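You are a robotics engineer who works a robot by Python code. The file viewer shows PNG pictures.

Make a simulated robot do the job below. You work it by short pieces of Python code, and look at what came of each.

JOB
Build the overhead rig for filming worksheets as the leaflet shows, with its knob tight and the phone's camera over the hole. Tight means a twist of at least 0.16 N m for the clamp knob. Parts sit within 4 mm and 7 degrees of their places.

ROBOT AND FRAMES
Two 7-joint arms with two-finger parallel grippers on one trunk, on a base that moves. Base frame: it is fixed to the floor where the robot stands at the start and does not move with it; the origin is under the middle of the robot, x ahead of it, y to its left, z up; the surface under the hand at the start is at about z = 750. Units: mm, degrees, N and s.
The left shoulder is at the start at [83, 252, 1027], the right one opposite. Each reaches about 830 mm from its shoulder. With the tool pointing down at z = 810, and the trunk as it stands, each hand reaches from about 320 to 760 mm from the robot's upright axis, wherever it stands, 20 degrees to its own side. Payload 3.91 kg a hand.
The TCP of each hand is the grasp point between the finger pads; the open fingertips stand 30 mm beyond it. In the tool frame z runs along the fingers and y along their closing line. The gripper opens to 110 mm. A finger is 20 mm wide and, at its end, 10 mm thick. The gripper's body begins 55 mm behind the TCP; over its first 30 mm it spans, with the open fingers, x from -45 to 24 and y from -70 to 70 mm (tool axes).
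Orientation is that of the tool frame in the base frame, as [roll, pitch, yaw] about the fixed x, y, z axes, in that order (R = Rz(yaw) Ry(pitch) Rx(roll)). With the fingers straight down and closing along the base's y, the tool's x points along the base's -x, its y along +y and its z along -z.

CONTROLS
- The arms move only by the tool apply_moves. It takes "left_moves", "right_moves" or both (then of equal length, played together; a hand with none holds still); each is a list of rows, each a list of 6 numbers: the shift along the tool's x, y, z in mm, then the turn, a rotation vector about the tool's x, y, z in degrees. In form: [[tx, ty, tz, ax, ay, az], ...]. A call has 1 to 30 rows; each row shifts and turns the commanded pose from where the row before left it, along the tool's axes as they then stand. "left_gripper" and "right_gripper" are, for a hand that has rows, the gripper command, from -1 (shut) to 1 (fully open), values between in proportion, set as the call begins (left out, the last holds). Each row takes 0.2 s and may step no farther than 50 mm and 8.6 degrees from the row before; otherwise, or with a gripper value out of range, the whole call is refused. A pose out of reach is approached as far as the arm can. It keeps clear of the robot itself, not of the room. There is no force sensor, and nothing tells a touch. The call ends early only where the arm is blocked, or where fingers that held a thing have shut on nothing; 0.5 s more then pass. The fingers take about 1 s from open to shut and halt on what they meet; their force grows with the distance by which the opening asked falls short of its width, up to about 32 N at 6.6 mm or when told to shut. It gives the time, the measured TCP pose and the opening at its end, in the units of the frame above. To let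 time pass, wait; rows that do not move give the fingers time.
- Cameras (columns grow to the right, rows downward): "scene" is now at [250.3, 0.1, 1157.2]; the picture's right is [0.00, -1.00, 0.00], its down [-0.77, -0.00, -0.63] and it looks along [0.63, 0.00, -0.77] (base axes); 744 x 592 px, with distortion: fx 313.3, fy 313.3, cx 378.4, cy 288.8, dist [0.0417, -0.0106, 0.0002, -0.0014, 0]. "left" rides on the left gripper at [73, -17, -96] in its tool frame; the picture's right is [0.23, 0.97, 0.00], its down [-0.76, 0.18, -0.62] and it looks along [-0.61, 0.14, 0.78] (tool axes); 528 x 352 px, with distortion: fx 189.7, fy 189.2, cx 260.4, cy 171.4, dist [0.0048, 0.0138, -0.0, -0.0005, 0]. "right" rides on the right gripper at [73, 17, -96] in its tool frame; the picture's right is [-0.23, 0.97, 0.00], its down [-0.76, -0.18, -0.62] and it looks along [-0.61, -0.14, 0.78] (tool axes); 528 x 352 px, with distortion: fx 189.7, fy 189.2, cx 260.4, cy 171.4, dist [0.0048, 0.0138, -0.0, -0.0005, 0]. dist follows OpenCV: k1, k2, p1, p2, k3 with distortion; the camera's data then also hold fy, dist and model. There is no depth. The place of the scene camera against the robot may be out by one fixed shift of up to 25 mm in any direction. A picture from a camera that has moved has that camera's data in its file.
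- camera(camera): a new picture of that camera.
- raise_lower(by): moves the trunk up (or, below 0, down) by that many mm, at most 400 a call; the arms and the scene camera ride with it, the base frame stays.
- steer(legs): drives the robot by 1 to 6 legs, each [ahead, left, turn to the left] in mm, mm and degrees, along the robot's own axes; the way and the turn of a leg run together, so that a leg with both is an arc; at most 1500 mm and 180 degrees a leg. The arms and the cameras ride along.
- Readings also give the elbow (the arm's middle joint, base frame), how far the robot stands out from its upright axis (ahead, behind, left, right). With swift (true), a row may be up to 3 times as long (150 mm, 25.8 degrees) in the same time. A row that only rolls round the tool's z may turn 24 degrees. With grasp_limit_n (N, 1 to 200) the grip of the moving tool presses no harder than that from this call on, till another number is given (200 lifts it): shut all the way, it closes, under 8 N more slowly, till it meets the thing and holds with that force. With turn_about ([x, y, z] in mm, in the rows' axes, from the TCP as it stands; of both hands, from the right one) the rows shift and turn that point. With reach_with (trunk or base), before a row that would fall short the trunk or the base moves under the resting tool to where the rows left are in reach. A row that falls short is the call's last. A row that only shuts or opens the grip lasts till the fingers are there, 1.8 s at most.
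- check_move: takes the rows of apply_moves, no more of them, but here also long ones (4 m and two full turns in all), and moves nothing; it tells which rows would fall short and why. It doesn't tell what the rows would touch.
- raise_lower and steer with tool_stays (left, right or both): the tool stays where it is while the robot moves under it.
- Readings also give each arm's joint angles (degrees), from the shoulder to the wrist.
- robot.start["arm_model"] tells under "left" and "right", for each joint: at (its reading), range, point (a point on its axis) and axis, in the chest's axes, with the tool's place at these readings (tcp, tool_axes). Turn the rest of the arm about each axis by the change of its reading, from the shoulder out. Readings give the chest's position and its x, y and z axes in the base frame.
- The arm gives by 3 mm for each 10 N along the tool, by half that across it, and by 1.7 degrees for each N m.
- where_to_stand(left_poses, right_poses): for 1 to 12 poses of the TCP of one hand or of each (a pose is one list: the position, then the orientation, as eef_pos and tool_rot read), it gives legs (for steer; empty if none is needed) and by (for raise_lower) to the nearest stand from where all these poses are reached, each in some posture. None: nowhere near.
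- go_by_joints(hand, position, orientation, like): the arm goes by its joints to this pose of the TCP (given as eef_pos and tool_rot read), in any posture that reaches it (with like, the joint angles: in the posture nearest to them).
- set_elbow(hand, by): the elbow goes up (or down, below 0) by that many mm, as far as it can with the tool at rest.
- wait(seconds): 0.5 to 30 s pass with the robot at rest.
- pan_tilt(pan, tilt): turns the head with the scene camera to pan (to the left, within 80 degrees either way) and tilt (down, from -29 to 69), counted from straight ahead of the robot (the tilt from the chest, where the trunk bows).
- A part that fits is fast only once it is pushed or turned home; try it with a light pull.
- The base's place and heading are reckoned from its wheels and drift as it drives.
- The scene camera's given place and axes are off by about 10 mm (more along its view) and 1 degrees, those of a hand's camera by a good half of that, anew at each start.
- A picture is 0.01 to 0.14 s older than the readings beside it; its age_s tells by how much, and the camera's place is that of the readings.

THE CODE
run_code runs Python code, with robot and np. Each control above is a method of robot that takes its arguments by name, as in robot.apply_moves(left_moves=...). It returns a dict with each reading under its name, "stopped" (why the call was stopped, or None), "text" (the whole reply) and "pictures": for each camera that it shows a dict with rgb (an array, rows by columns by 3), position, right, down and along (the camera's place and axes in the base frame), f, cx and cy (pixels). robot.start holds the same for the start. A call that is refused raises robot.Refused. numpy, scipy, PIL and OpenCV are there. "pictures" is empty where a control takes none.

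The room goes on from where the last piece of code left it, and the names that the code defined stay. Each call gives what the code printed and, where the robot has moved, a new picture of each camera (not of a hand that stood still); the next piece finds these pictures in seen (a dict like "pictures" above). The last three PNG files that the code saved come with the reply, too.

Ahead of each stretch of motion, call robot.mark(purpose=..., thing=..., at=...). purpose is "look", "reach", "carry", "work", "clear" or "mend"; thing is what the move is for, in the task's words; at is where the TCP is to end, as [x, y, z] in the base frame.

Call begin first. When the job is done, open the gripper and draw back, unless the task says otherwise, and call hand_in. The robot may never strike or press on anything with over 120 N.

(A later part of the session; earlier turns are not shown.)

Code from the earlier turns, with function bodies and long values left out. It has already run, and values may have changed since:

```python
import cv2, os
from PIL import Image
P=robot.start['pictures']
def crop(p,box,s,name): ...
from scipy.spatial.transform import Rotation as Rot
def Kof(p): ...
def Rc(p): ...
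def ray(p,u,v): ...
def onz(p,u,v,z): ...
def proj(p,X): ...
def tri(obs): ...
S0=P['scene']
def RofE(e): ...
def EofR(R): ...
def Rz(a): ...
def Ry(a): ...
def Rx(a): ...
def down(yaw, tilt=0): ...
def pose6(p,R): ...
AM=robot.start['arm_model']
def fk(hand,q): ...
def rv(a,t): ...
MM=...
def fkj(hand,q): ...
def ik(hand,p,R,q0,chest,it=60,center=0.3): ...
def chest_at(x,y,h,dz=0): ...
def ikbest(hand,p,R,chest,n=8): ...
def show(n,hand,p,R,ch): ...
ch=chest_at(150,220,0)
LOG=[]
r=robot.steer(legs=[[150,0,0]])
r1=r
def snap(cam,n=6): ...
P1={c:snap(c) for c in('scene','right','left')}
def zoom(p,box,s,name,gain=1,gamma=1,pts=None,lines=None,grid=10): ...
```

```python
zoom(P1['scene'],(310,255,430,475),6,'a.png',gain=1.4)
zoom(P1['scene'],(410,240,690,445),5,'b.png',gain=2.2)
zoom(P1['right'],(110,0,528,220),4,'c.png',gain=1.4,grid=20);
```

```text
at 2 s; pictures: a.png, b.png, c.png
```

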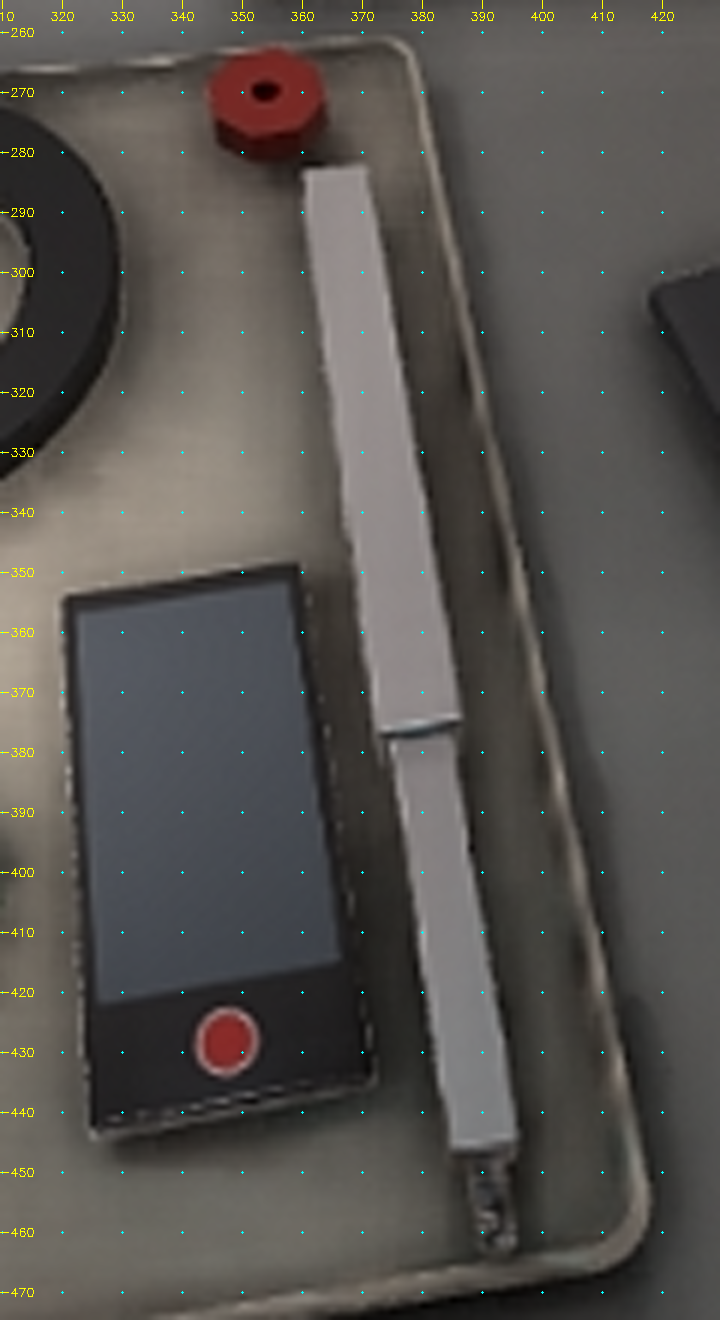

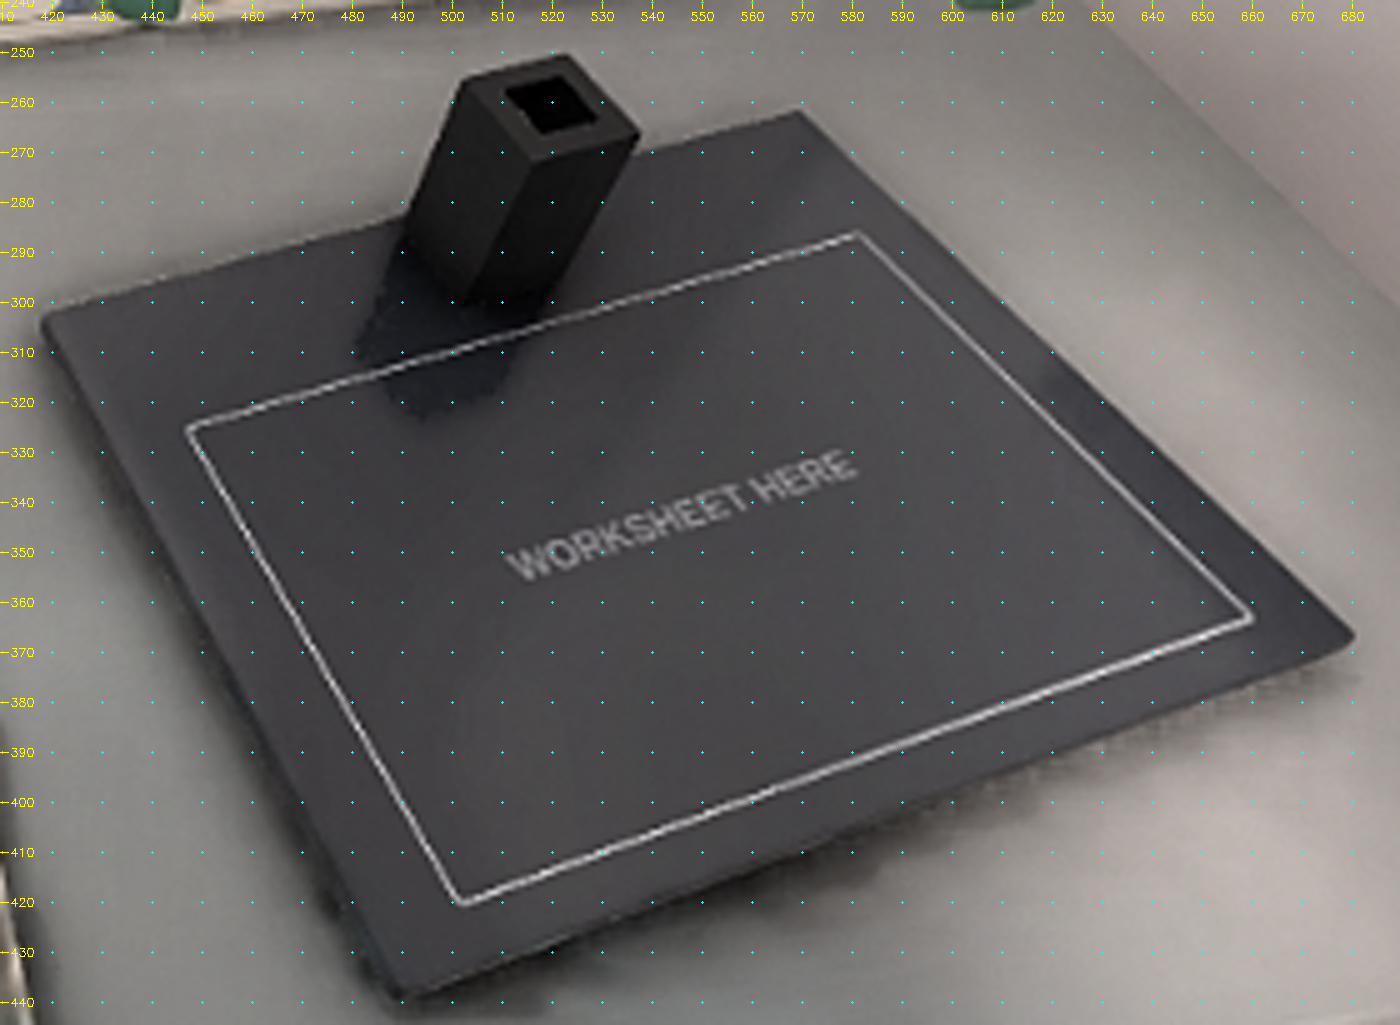

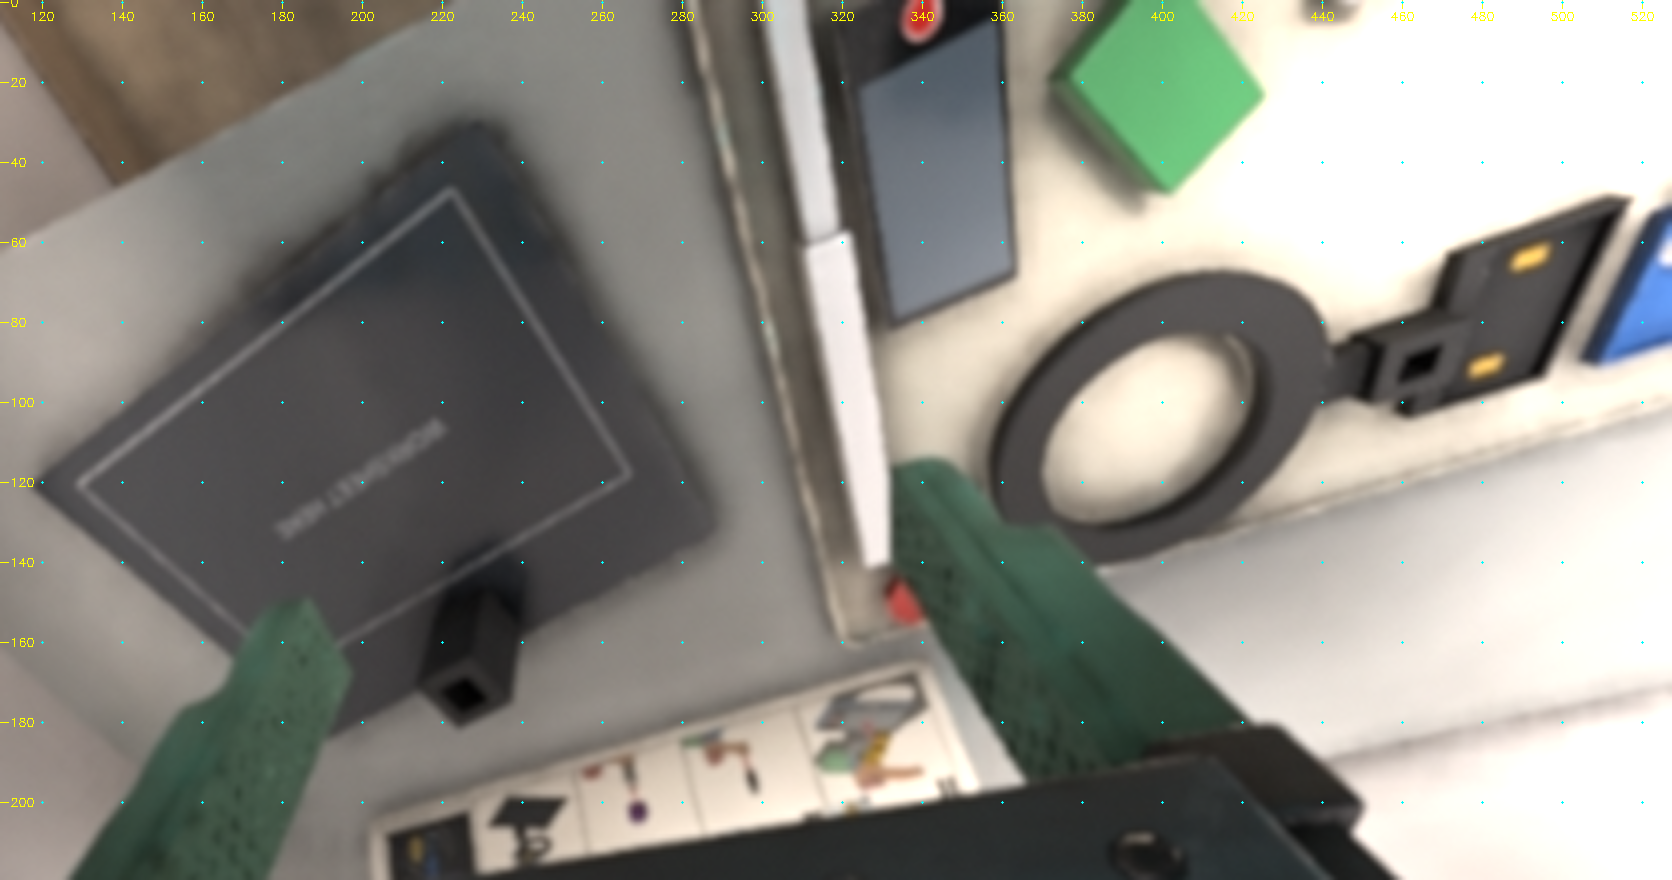

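```python
S1=P1['scene'];R1=P1['right'];L1=P1['left'];R0=P['right'];L0=P['left']
print('sock',tri([(S1,519.8,260.5),(R1,225.2,173.2)]))
print('sock',tri([(S1,519.8,260.5),(S0,495,203)]))
print('rectFL',tri([(S1,502,420.3),(R1,222.7,47)]))
print('rectFR',tri([(S1,660,363.3),(R1,129.2,120.5)]))
print('rectBL',tri([(S1,447.2,325.3),(R1,267,118)]))
print('shoulder',tri([(S1,379.7,375.3),(R1,316.4,59.5)]))
print('end',tri([(S1,365.5,282.7),(R1,328.7,140.5)]))
print('btn',tri([(S1,347.4,428.3),(R1,339.7,4),(L1,171.7,30.5)]))
for u,v in [(360.3,283),(370.7,282.3),(372.8,376.3),(386.6,374.4),(384.7,446.2),(396,444.5),(392,463)]: print(onz(S1,u,v,772))
for u,v in [(320.3,354),(359.3,348.4),(372,434),(324.5,443)]: print(onz(S1,u,v,762))
for u,v in [(385,300),(398,360),(408,410)]: print(onz(S1,u,v,762))
for u,v in [(310.5,61.7),(322.2,57.3),(325.7,141.2),(331.8,140)]: print(onz(R1,u,v,772))
```

```text
sock (array([ 756.2, -226.9,  795.1]), [array([0.8, 0.5]), array([0.5, 0.3])])
sock (array([ 744.3, -216.6,  807.5]), [array([-1. ,  0.4]), array([ 0.8, -0.4])])
rectFL (array([ 519.1, -149.6,  764. ]), [array([1.8, 1.1]), array([1.2, 0.6])])
rectFR (array([ 601.9, -393.7,  750.4]), [array([4.9, 0.8]), array([2.8, 0.2])])
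rectBL (array([ 662.6, -105.2,  750.2]), [array([0.3, 0.2]), array([0.2, 0.1])])
shoulder (array([569.8,  -1.6, 777.4]), [array([0.2, 0.2]), array([0.2, 0.1])])
end (array([747.2,  23.1, 752.7]), [array([-0.3, -0.4]), array([-0.3, -0.2])])
btn (array([510.6,  40.5, 751.8]), [array([-2.3,  2.9]), array([-0.6,  1.9]), array([-1.5,  0.5])])
[729.2  29.9 772. ]
[730.7  13.1 772. ]
[571.1   7.6 772. ]
[573.7 -10.3 772. ]
[489.5  -6.9 772. ]
[491.2 -19.6 772. ]
[473.1 -14.6 772. ]
[608.1  81.1 762. ]
[616.7  27.4 762. ]
[504.7   7.7 762. ]
[495.3  62.3 762. ]
[702.4  -9.8 762. ]
[599.  -26.5 762. ]
[532.2 -36.2 762. ]
[571.5 -10.7 772. ]
[569.6   8.9 772. ]
[735.8  12.  772. ]
[735.8  25.2 772. ]
at 2 s; pictures: none, as the robot has not moved
```

```python
from scipy.spatial.transform import Slerp
CMD={'right':(np.array([571,-98.2,1048.4]),down(0)),'left':(np.array([538.9,186.7,1014]),down(0))}
def plan(start,wps,v=38,w=7.5,blend=40,ease=2.0):
    Ps=[np.array(start[0],float)]+[np.array(a[0],float) for a in wps];Rs=[start[1]]+[a[1] for a in wps]
    vs=[(a[2] if len(a)>2 else v) for a in wps]
    n=len(wps);sl=Slerp(np.arange(n+1),Rot.from_matrix(np.array(Rs)))
    Ls=[max(np.linalg.norm(Ps[i+1]-Ps[i]),np.degrees(Rot.from_matrix(Rs[i].T@Rs[i+1]).magnitude())*2,1e-6) for i in range(n)]
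    def lin(t):
        i=min(int(t),n-1);return Ps[i]+(Ps[i+1]-Ps[i])*(t-i),sl(min(max(t,0),n))
    def mix(A,B,u): return A*Rot.from_rotvec((A.inv()*B).as_rotvec()*u)
    def at(t):
        k=int(round(t))
        if 0<k<n and blend>0:
            a=min(.45,blend/Ls[k-1]);b=min(.45,blend/Ls[k])
            if k-a<t<k+b:
                u=(t-k+a)/(a+b);A=lin(k-a);B=lin(k);Cc=lin(k+b)
                return (1-u)**2*A[0]+2*u*(1-u)*B[0]+u*u*Cc[0],mix(mix(A[1],B[1],u),mix(B[1],Cc[1],u),u)
        return lin(t)
    ts=np.linspace(0,n,60*n+1);Q=[at(t) for t in ts];s=[0]
    for i in range(1,len(ts)):
        vv=vs[min(int((ts[i]+ts[i-1])/2),n-1)]
        s.append(s[-1]+max(np.linalg.norm(Q[i][0]-Q[i-1][0])/vv,np.degrees((Q[i-1][1].inv()*Q[i][1]).magnitude())/w,1e-9))
    S=s[-1];e=min(ease,S);N=max(1,int(np.ceil(S+e-1e-6)));tt=np.linspace(0,N,400)
    vel=np.minimum(1,np.minimum(tt,N-tt)/max(e,1e-3));c=np.r_[0,np.cumsum((vel[1:]+vel[:-1]))];c=c/c[-1]*S
    out=[at(np.interp(np.interp(k,tt,c),s,ts)) for k in range(1,N+1)]
    return [(p,R.as_matrix()) for p,R in out]
def rows_of(start,poses):
    rows=[];p,R=start
    for q,Q in poses:
        rows.append([float(x) for x in np.r_[R.T@(q-p),np.degrees(Rot.from_matrix(R.T@Q).as_rotvec())]]);p,R=q,Q
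    return rows
LAST={'r':r1}
def gcmd(mm): return float(np.clip(mm/55-1,-1,1))
def rep(r,hand):
    p,R=CMD[hand];Rm=RofE(r[hand+'_tool_rot'])
    print('t',r['time'],'stop',r['stopped'],'| cmd',p,'meas-cmd',np.array(r[hand+'_eef_pos'])-p,'rot',np.round(np.degrees(Rot.from_matrix(Rm@R.T).as_rotvec()),2).tolist(),'gap',r[hand+'_finger_gap'],'\n   q',r[hand+'_joint angles'],'elbow',r[hand+'_elbow'],'chest',r['chest position'])
def run(hand,poses,grip=None,**kw):
    rows=rows_of(CMD[hand],poses)
    for i in range(0,len(rows),30):
        a={hand+'_moves':rows[i:i+30]}
        if grip is not None and i==0: a[hand+'_gripper']=gcmd(grip)
        r=robot.apply_moves(**a,**kw);LAST['r']=r
        if r['stopped']:
            print('STOPPED',r['text']);CMD[hand]=(np.array(r[hand+'_eef_pos']),RofE(r[hand+'_tool_rot']));LOG.append((hand,None,r));return r
        CMD[hand]=poses[min(i+30,len(rows))-1]
    LOG.append((hand,CMD[hand],{k:v for k,v in r.items() if k!='pictures'}));rep(r,hand);return r
def go(wps,grip=None,hand='right',v=38,w=7.5,blend=40,ease=2.0,**kw):
    return run(hand,plan(CMD[hand],wps,v,w,blend,ease),grip,**kw)
def chk(wps,hand='right',v=38,w=7.5,blend=40):
    rows=rows_of(CMD[hand],plan(CMD[hand],wps,v,w,blend))
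    n=len(rows)
    if n>30:
        ps=plan(CMD[hand],wps,v,w,blend);ix=np.linspace(0,n-1,30).round().astype(int);rows=rows_of(CMD[hand],[ps[i] for i in ix])
    print(n,'rows:',robot.check_move(**{hand+'_moves':rows})['text'])
V={}
def shot(name,cams=('scene','right')):
    for c in cams:
        p=snap(c,8 if c!='scene' else 3);p['cam']=c;p['cmd']=dict(CMD);p['rd']={k:v for k,v in LAST['r'].items() if k!='pictures'};p['stand']=STAND;V[c[0].upper()+name]=p
STAND=1
for c in P1:
    P1[c].update(cam=c,cmd=dict(CMD),stand=1,rd=r1);V[c[0].upper()+'1']=P1[c]
    p=dict(P[c]);p.update(cam=c,cmd={h:(CMD[h][0]-[150,0,0],CMD[h][1]) for h in CMD},stand=0,rd=robot.start);p['f32']=p['rgb'].astype(np.float32);V[c[0].upper()+'0']=p
wp=[([632,2,940],down(7)),([637,8,870],down(8))]
chk(wp)
robot.mark(purpose="reach",thing="post",at=[637,8,786])
r=go(wp,grip=30)
shot('2',('scene','right','left'))
zoom(V['S2'],(325,45,585,260),6,'a.png',gain=1.5,grid=0);
```

```text
8 rows: every row is in reach
t 3.7 stop None | cmd [637.   8. 870.] meas-cmd [ 2.8  0.2 -0.5] rot [-0.11, 0.09, -0.2] gap 30.1 
   q [129.6, 11.7, -91.0, 93.3, -84.6, 89.9, -106.3] elbow [562.4, -287.7, 1060.1] chest [216.6, 0.0, 1038.8]
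at 4 s; pictures: scene, right, a.png
```

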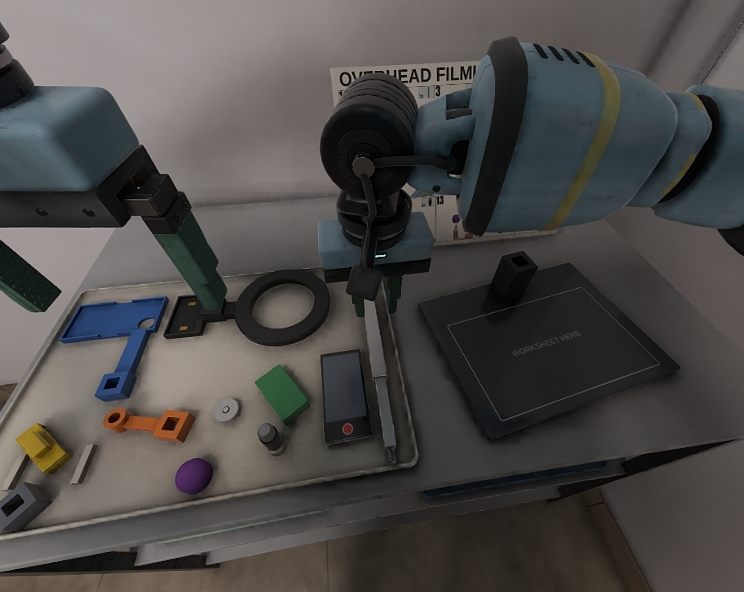

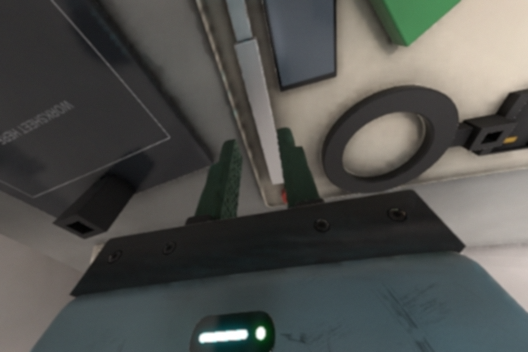

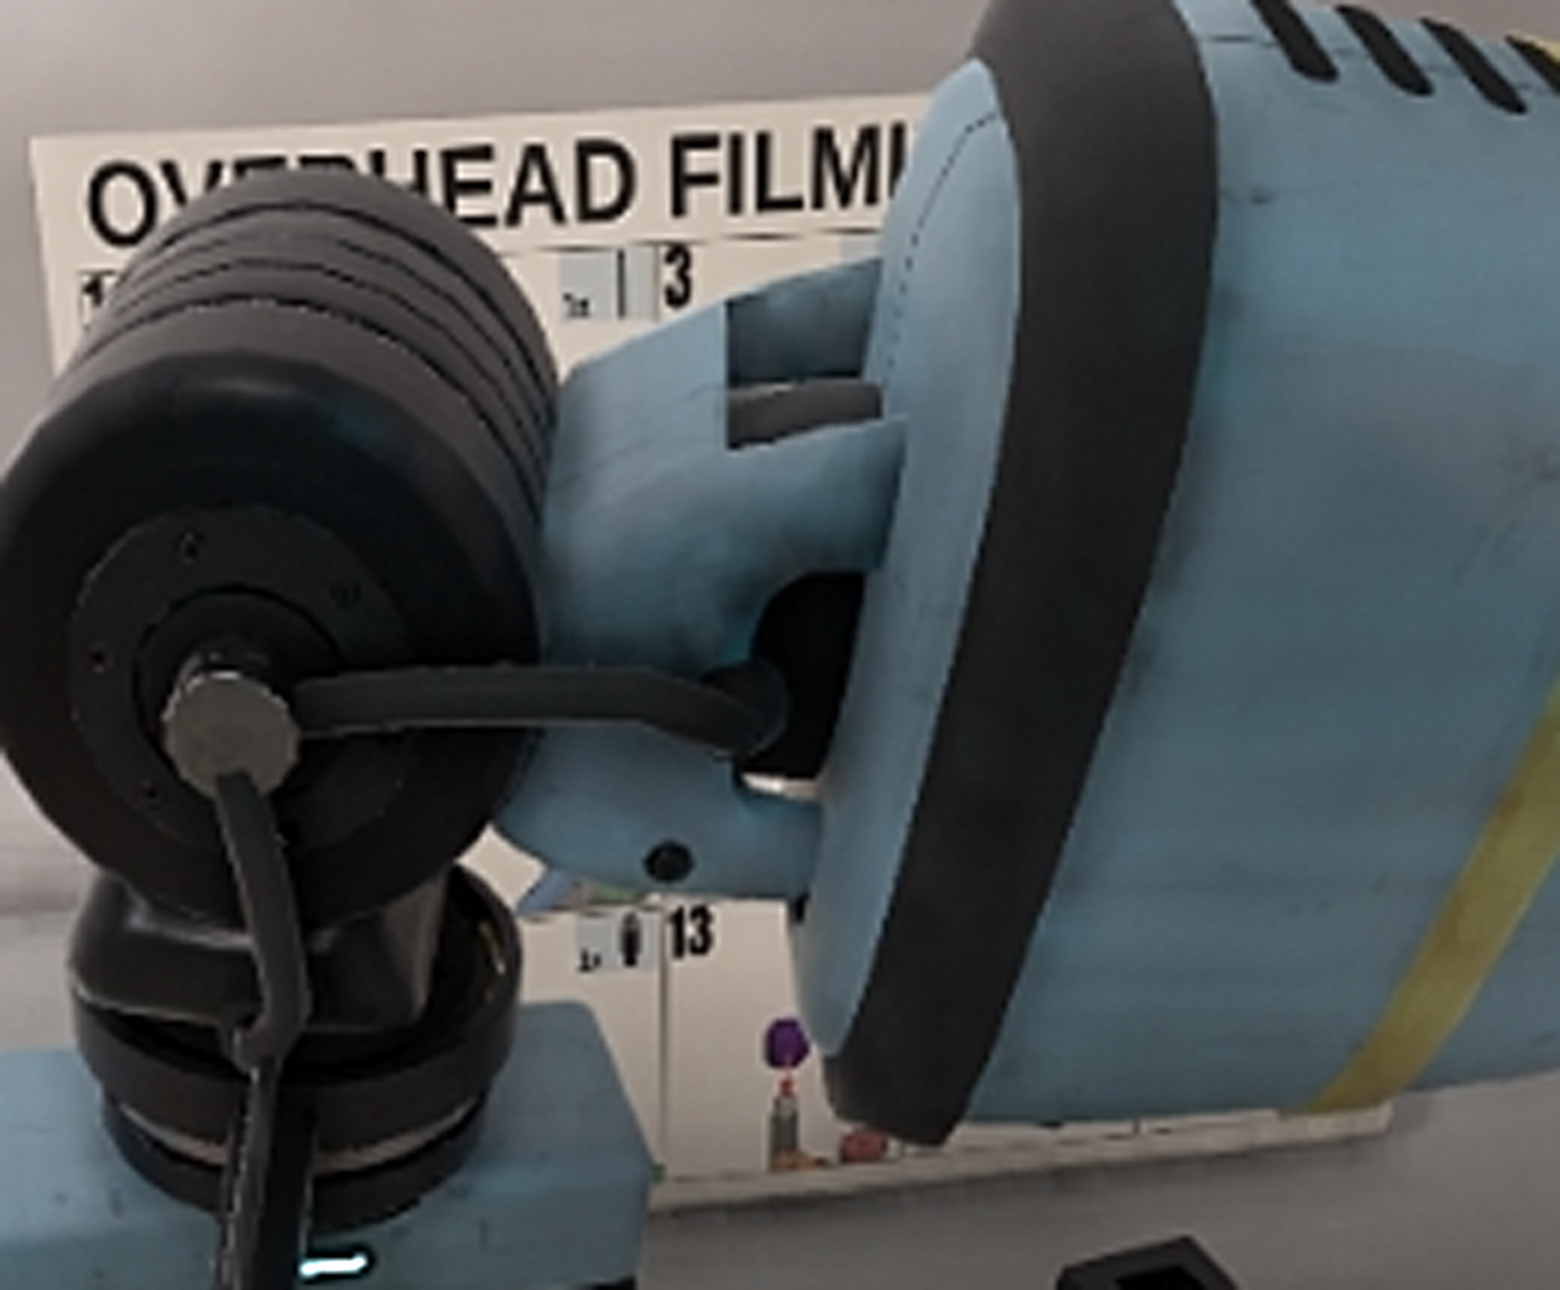

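```python
def fkw(hand,rd):
    C=Rot.from_matrix(np.array(rd['chest axes']).T).as_matrix();cp=np.array(rd['chest position'])
    p,R,_,_=fkj(hand,rd[hand+'_joint angles']);return C@p+cp,C@R
for k in ('R0','R1','R2','L0','L1','L2'):
    p=V[k];h=p['cam'];f=fkw(h,p['rd']);c=p['cmd'][h]
    print(k,'fk-cmd',f[0]-c[0],np.round(np.degrees(Rot.from_matrix(f[1]@c[1].T).as_rotvec()),2).tolist(),'meas-cmd',p['rd'][h+'_eef_pos']-c[0],'cam in cmd',c[1].T@(p['position']-c[0]),np.round(EofR(c[1].T@Rc(p)),2).tolist())
for k in('S0','S1','S2'): print(V[k]['position'],np.round(EofR(Rc(V[k])),2).tolist())
zoom(V['R2'],(0,0,270,260),6,'a.png',gain=2.0)
zoom(V['R2'],(180,0,528,240),5,'b.png',gain=1.2)
zoom(V['S2'],(310,205,440,330),10,'c.png',gain=2.2);
```

```text
R0 fk-cmd [-1.2 -0.  -0.3] [-0.03, -0.02, -0.12] meas-cmd [ 0.4  0.3 -1. ] cam in cmd [ 73.3  17.3 -97.1] [-38.54, 0.01, 103.11]
R1 fk-cmd [0.7 0.3 0.2] [-0.03, 0.01, -0.1] meas-cmd [-0.1 -0.6  0.2] cam in cmd [ 73.5  17.2 -96.5] [-38.56, -0.09, 103.19]
R2 fk-cmd [ 0.9  1.3 -0.2] [-0.09, 0.16, -0.15] meas-cmd [ 2.8  0.2 -0.5] cam in cmd [ 72.   18.8 -96.8] [-38.45, -0.09, 103.25]
L0 fk-cmd [-0.5  0.8 -0.9] [0.02, 0.06, 0.13] meas-cmd [-0.3  0.   0.2] cam in cmd [ 72.1 -16.5 -95.7] [-38.55, -0.01, 76.87]
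L1 fk-cmd [ 1.3  1.1 -0.4] [0.02, 0.09, 0.15] meas-cmd [-0.1  0.   0.6] cam in cmd [ 73.  -17.8 -95.3] [-38.52, 0.02, 76.83]
L2 fk-cmd [1.6 0.8 0.3] [-0.07, -0.06, 0.19] meas-cmd [-0.1  0.   0.9] cam in cmd [ 73.  -17.8 -95.6] [-38.56, 0.01, 76.83]
[ 250.3    0.1 1157.2] [-140.59, -0.0, -89.93]
[ 401.1    0.1 1157.1] [-140.62, 0.0, -89.9]
[ 400.9    0.1 1157.6] [-140.59, 0.0, -89.9]
at 4 s; pictures: a.png, b.png, c.png
```

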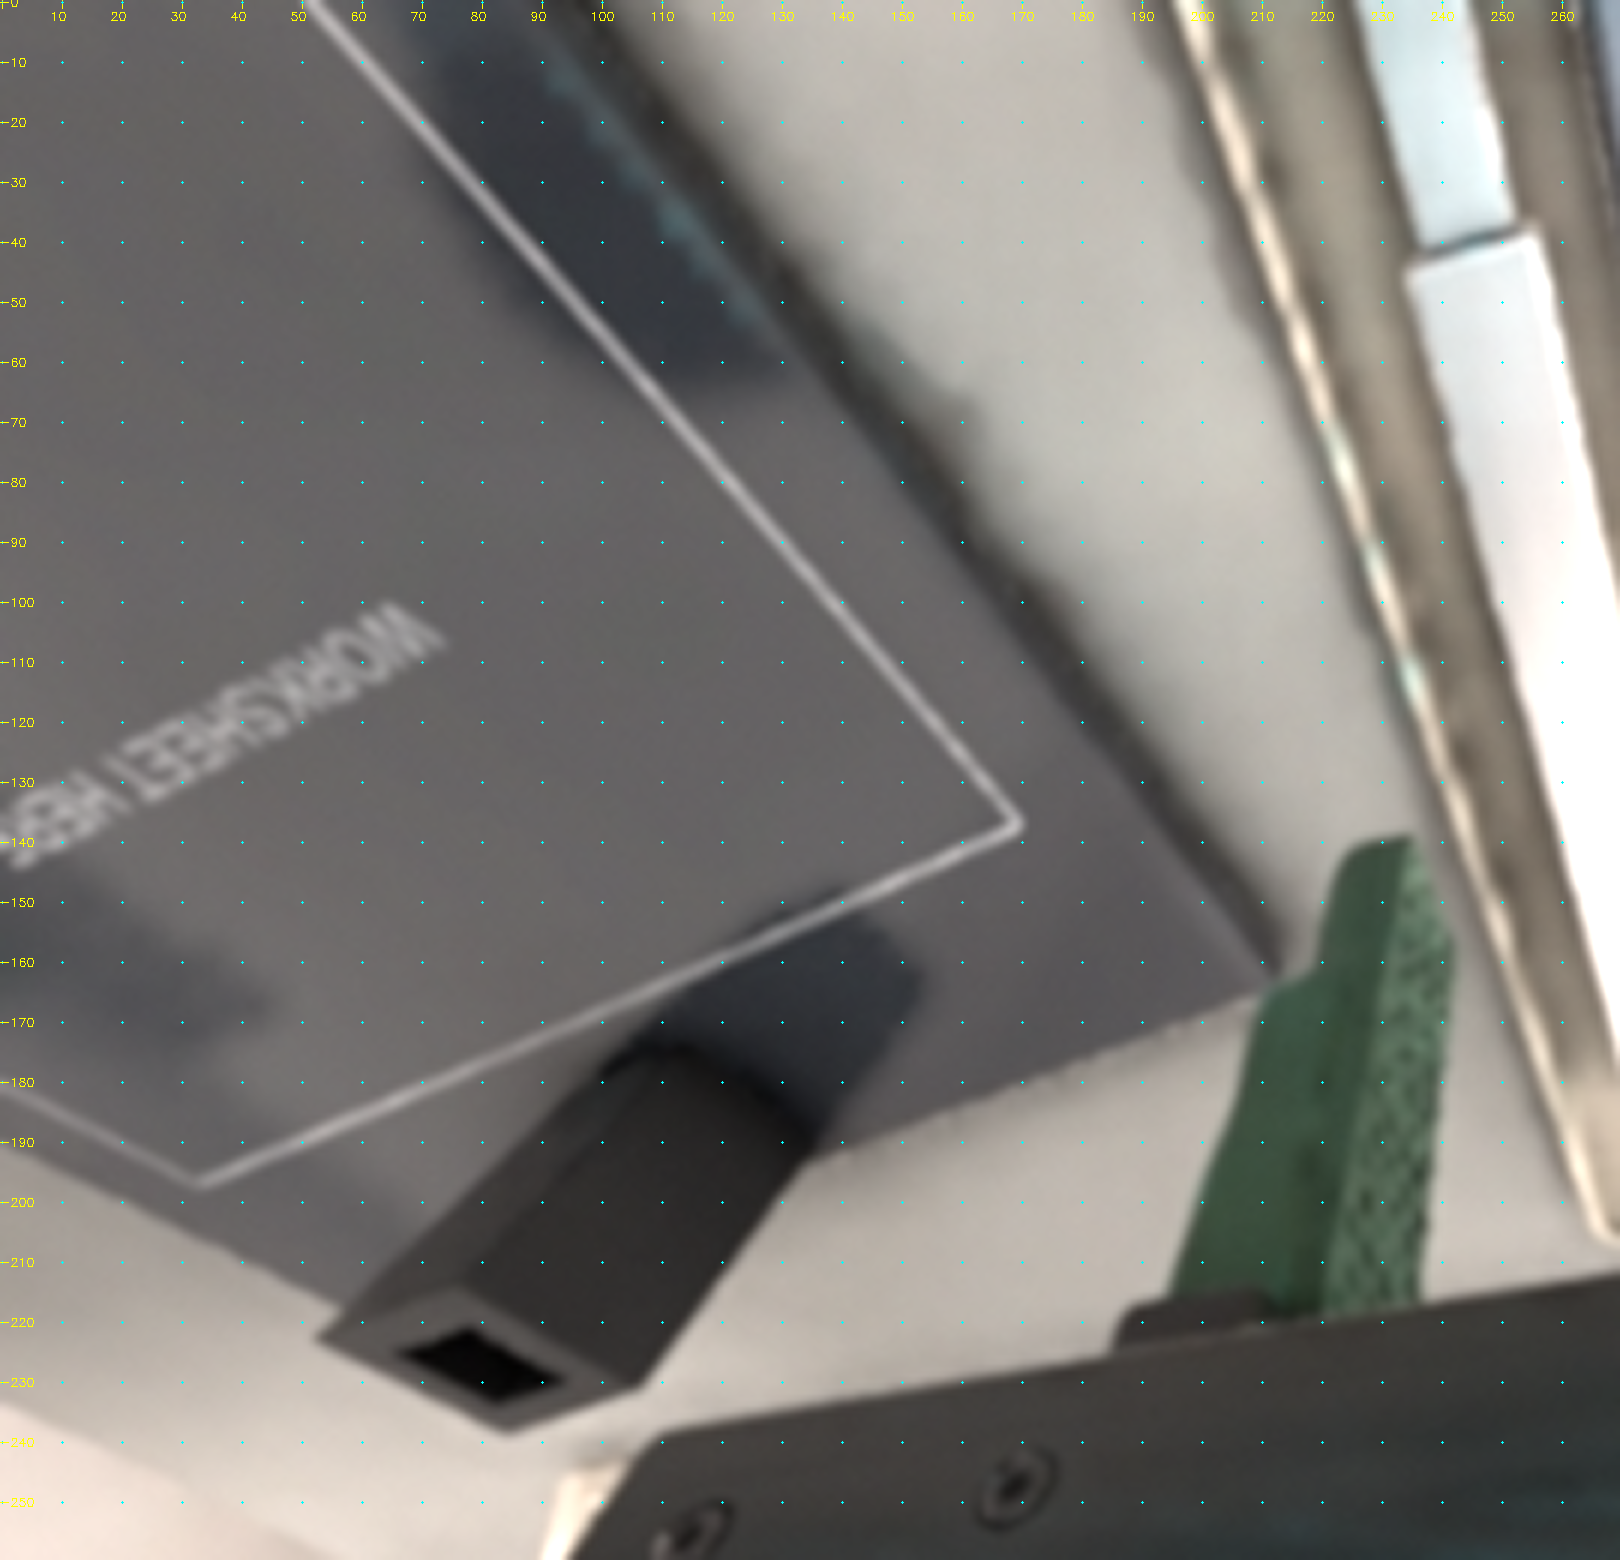

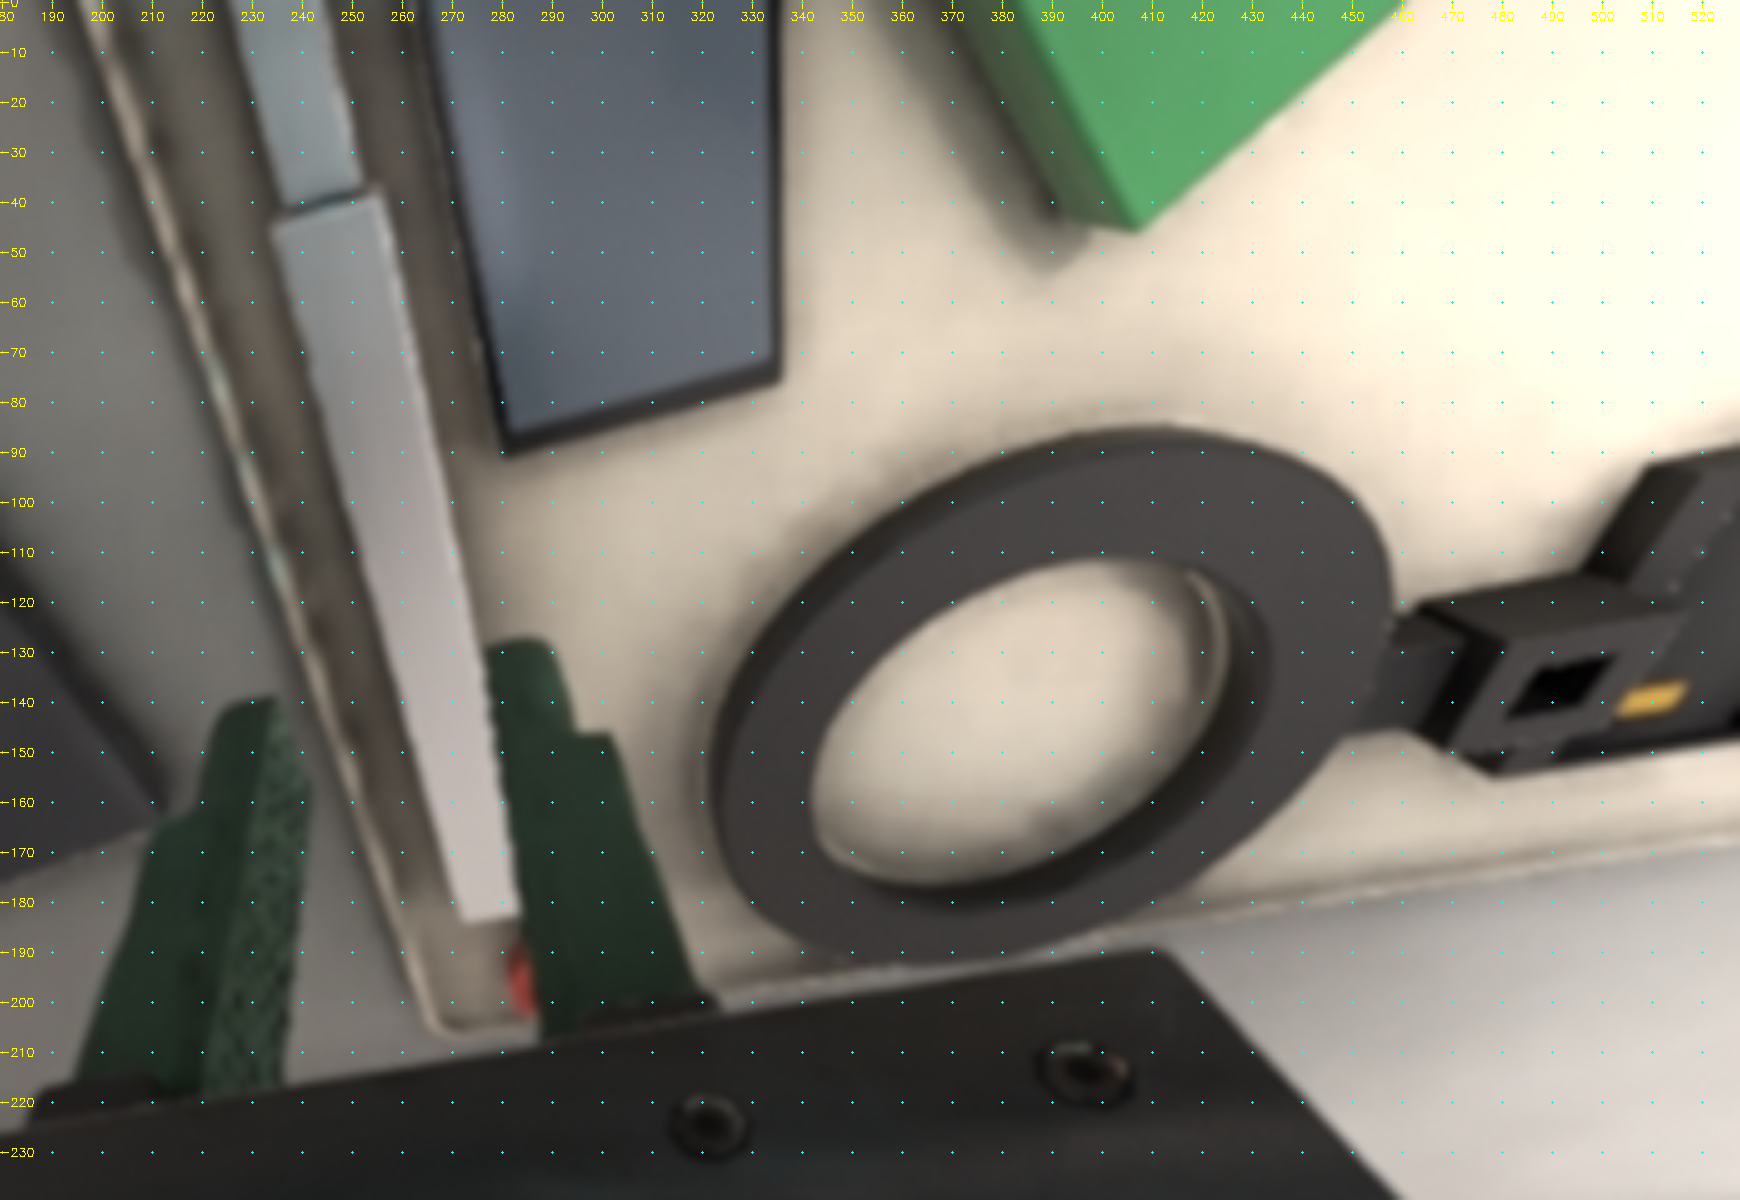

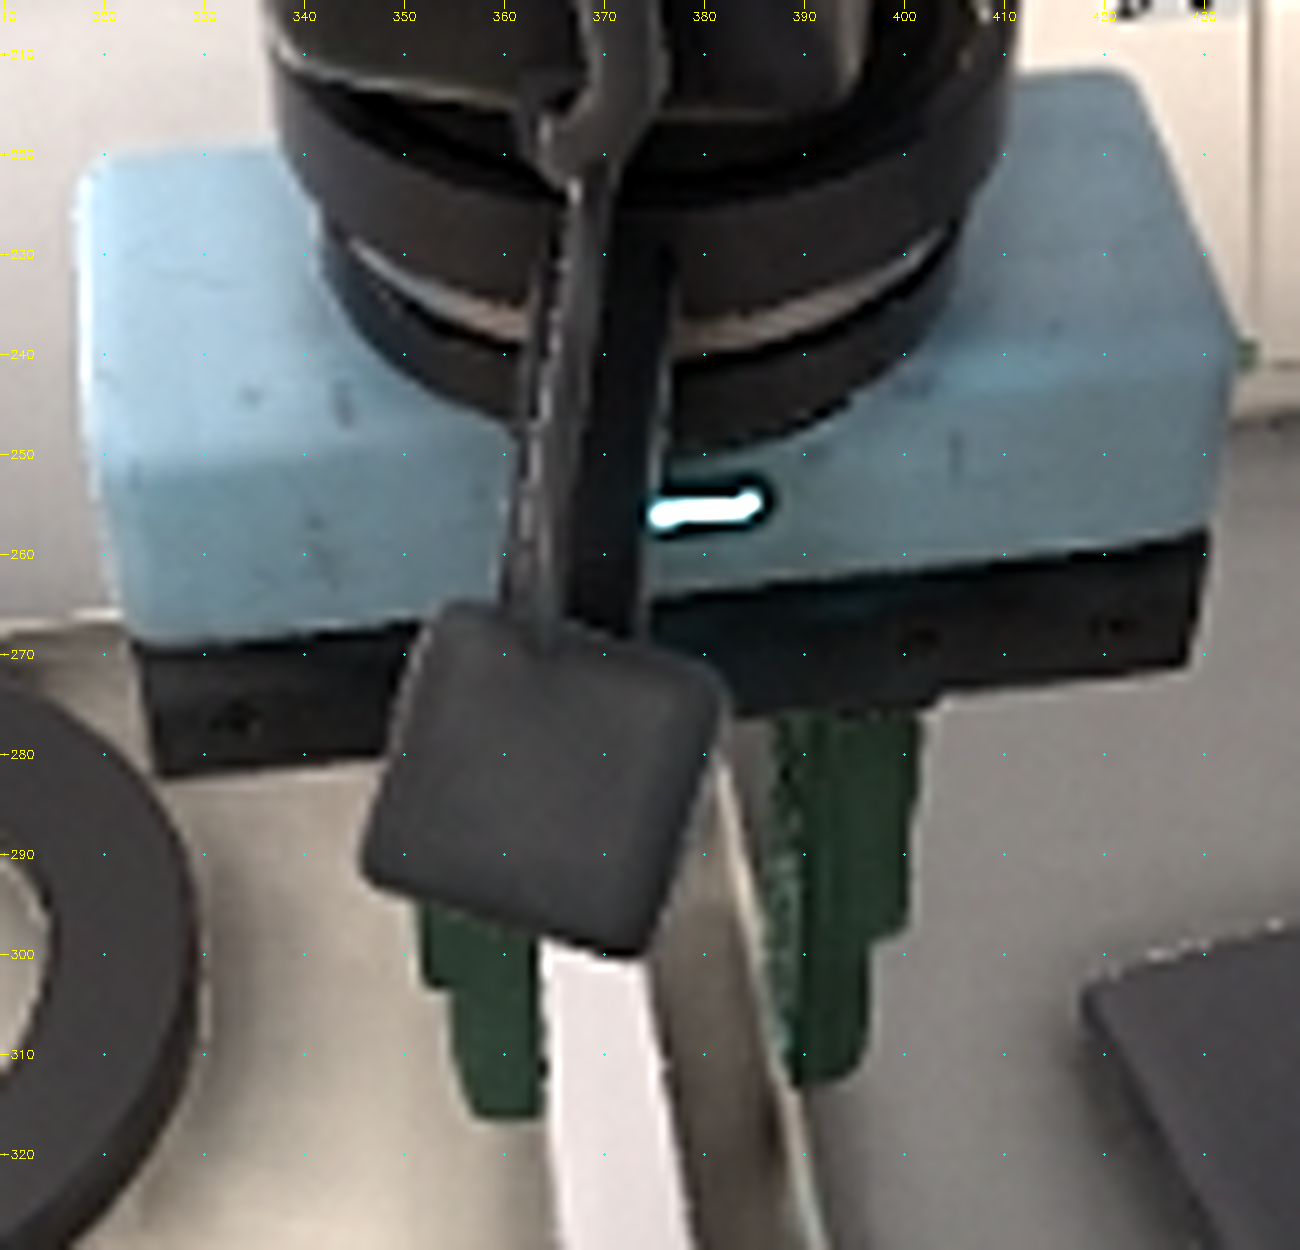

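```python
zoom(V['S1'],(420,10,744,255),5,'a.png',gain=2.8)
zoom(V['R1'],(50,100,490,352),4,'b.png',gain=2.2)
zoom(V['L1'],(0,0,528,310),3,'c.png',gain=1.4,grid=20);
```

```text
at 4 s; pictures: a.png, b.png, c.png
```

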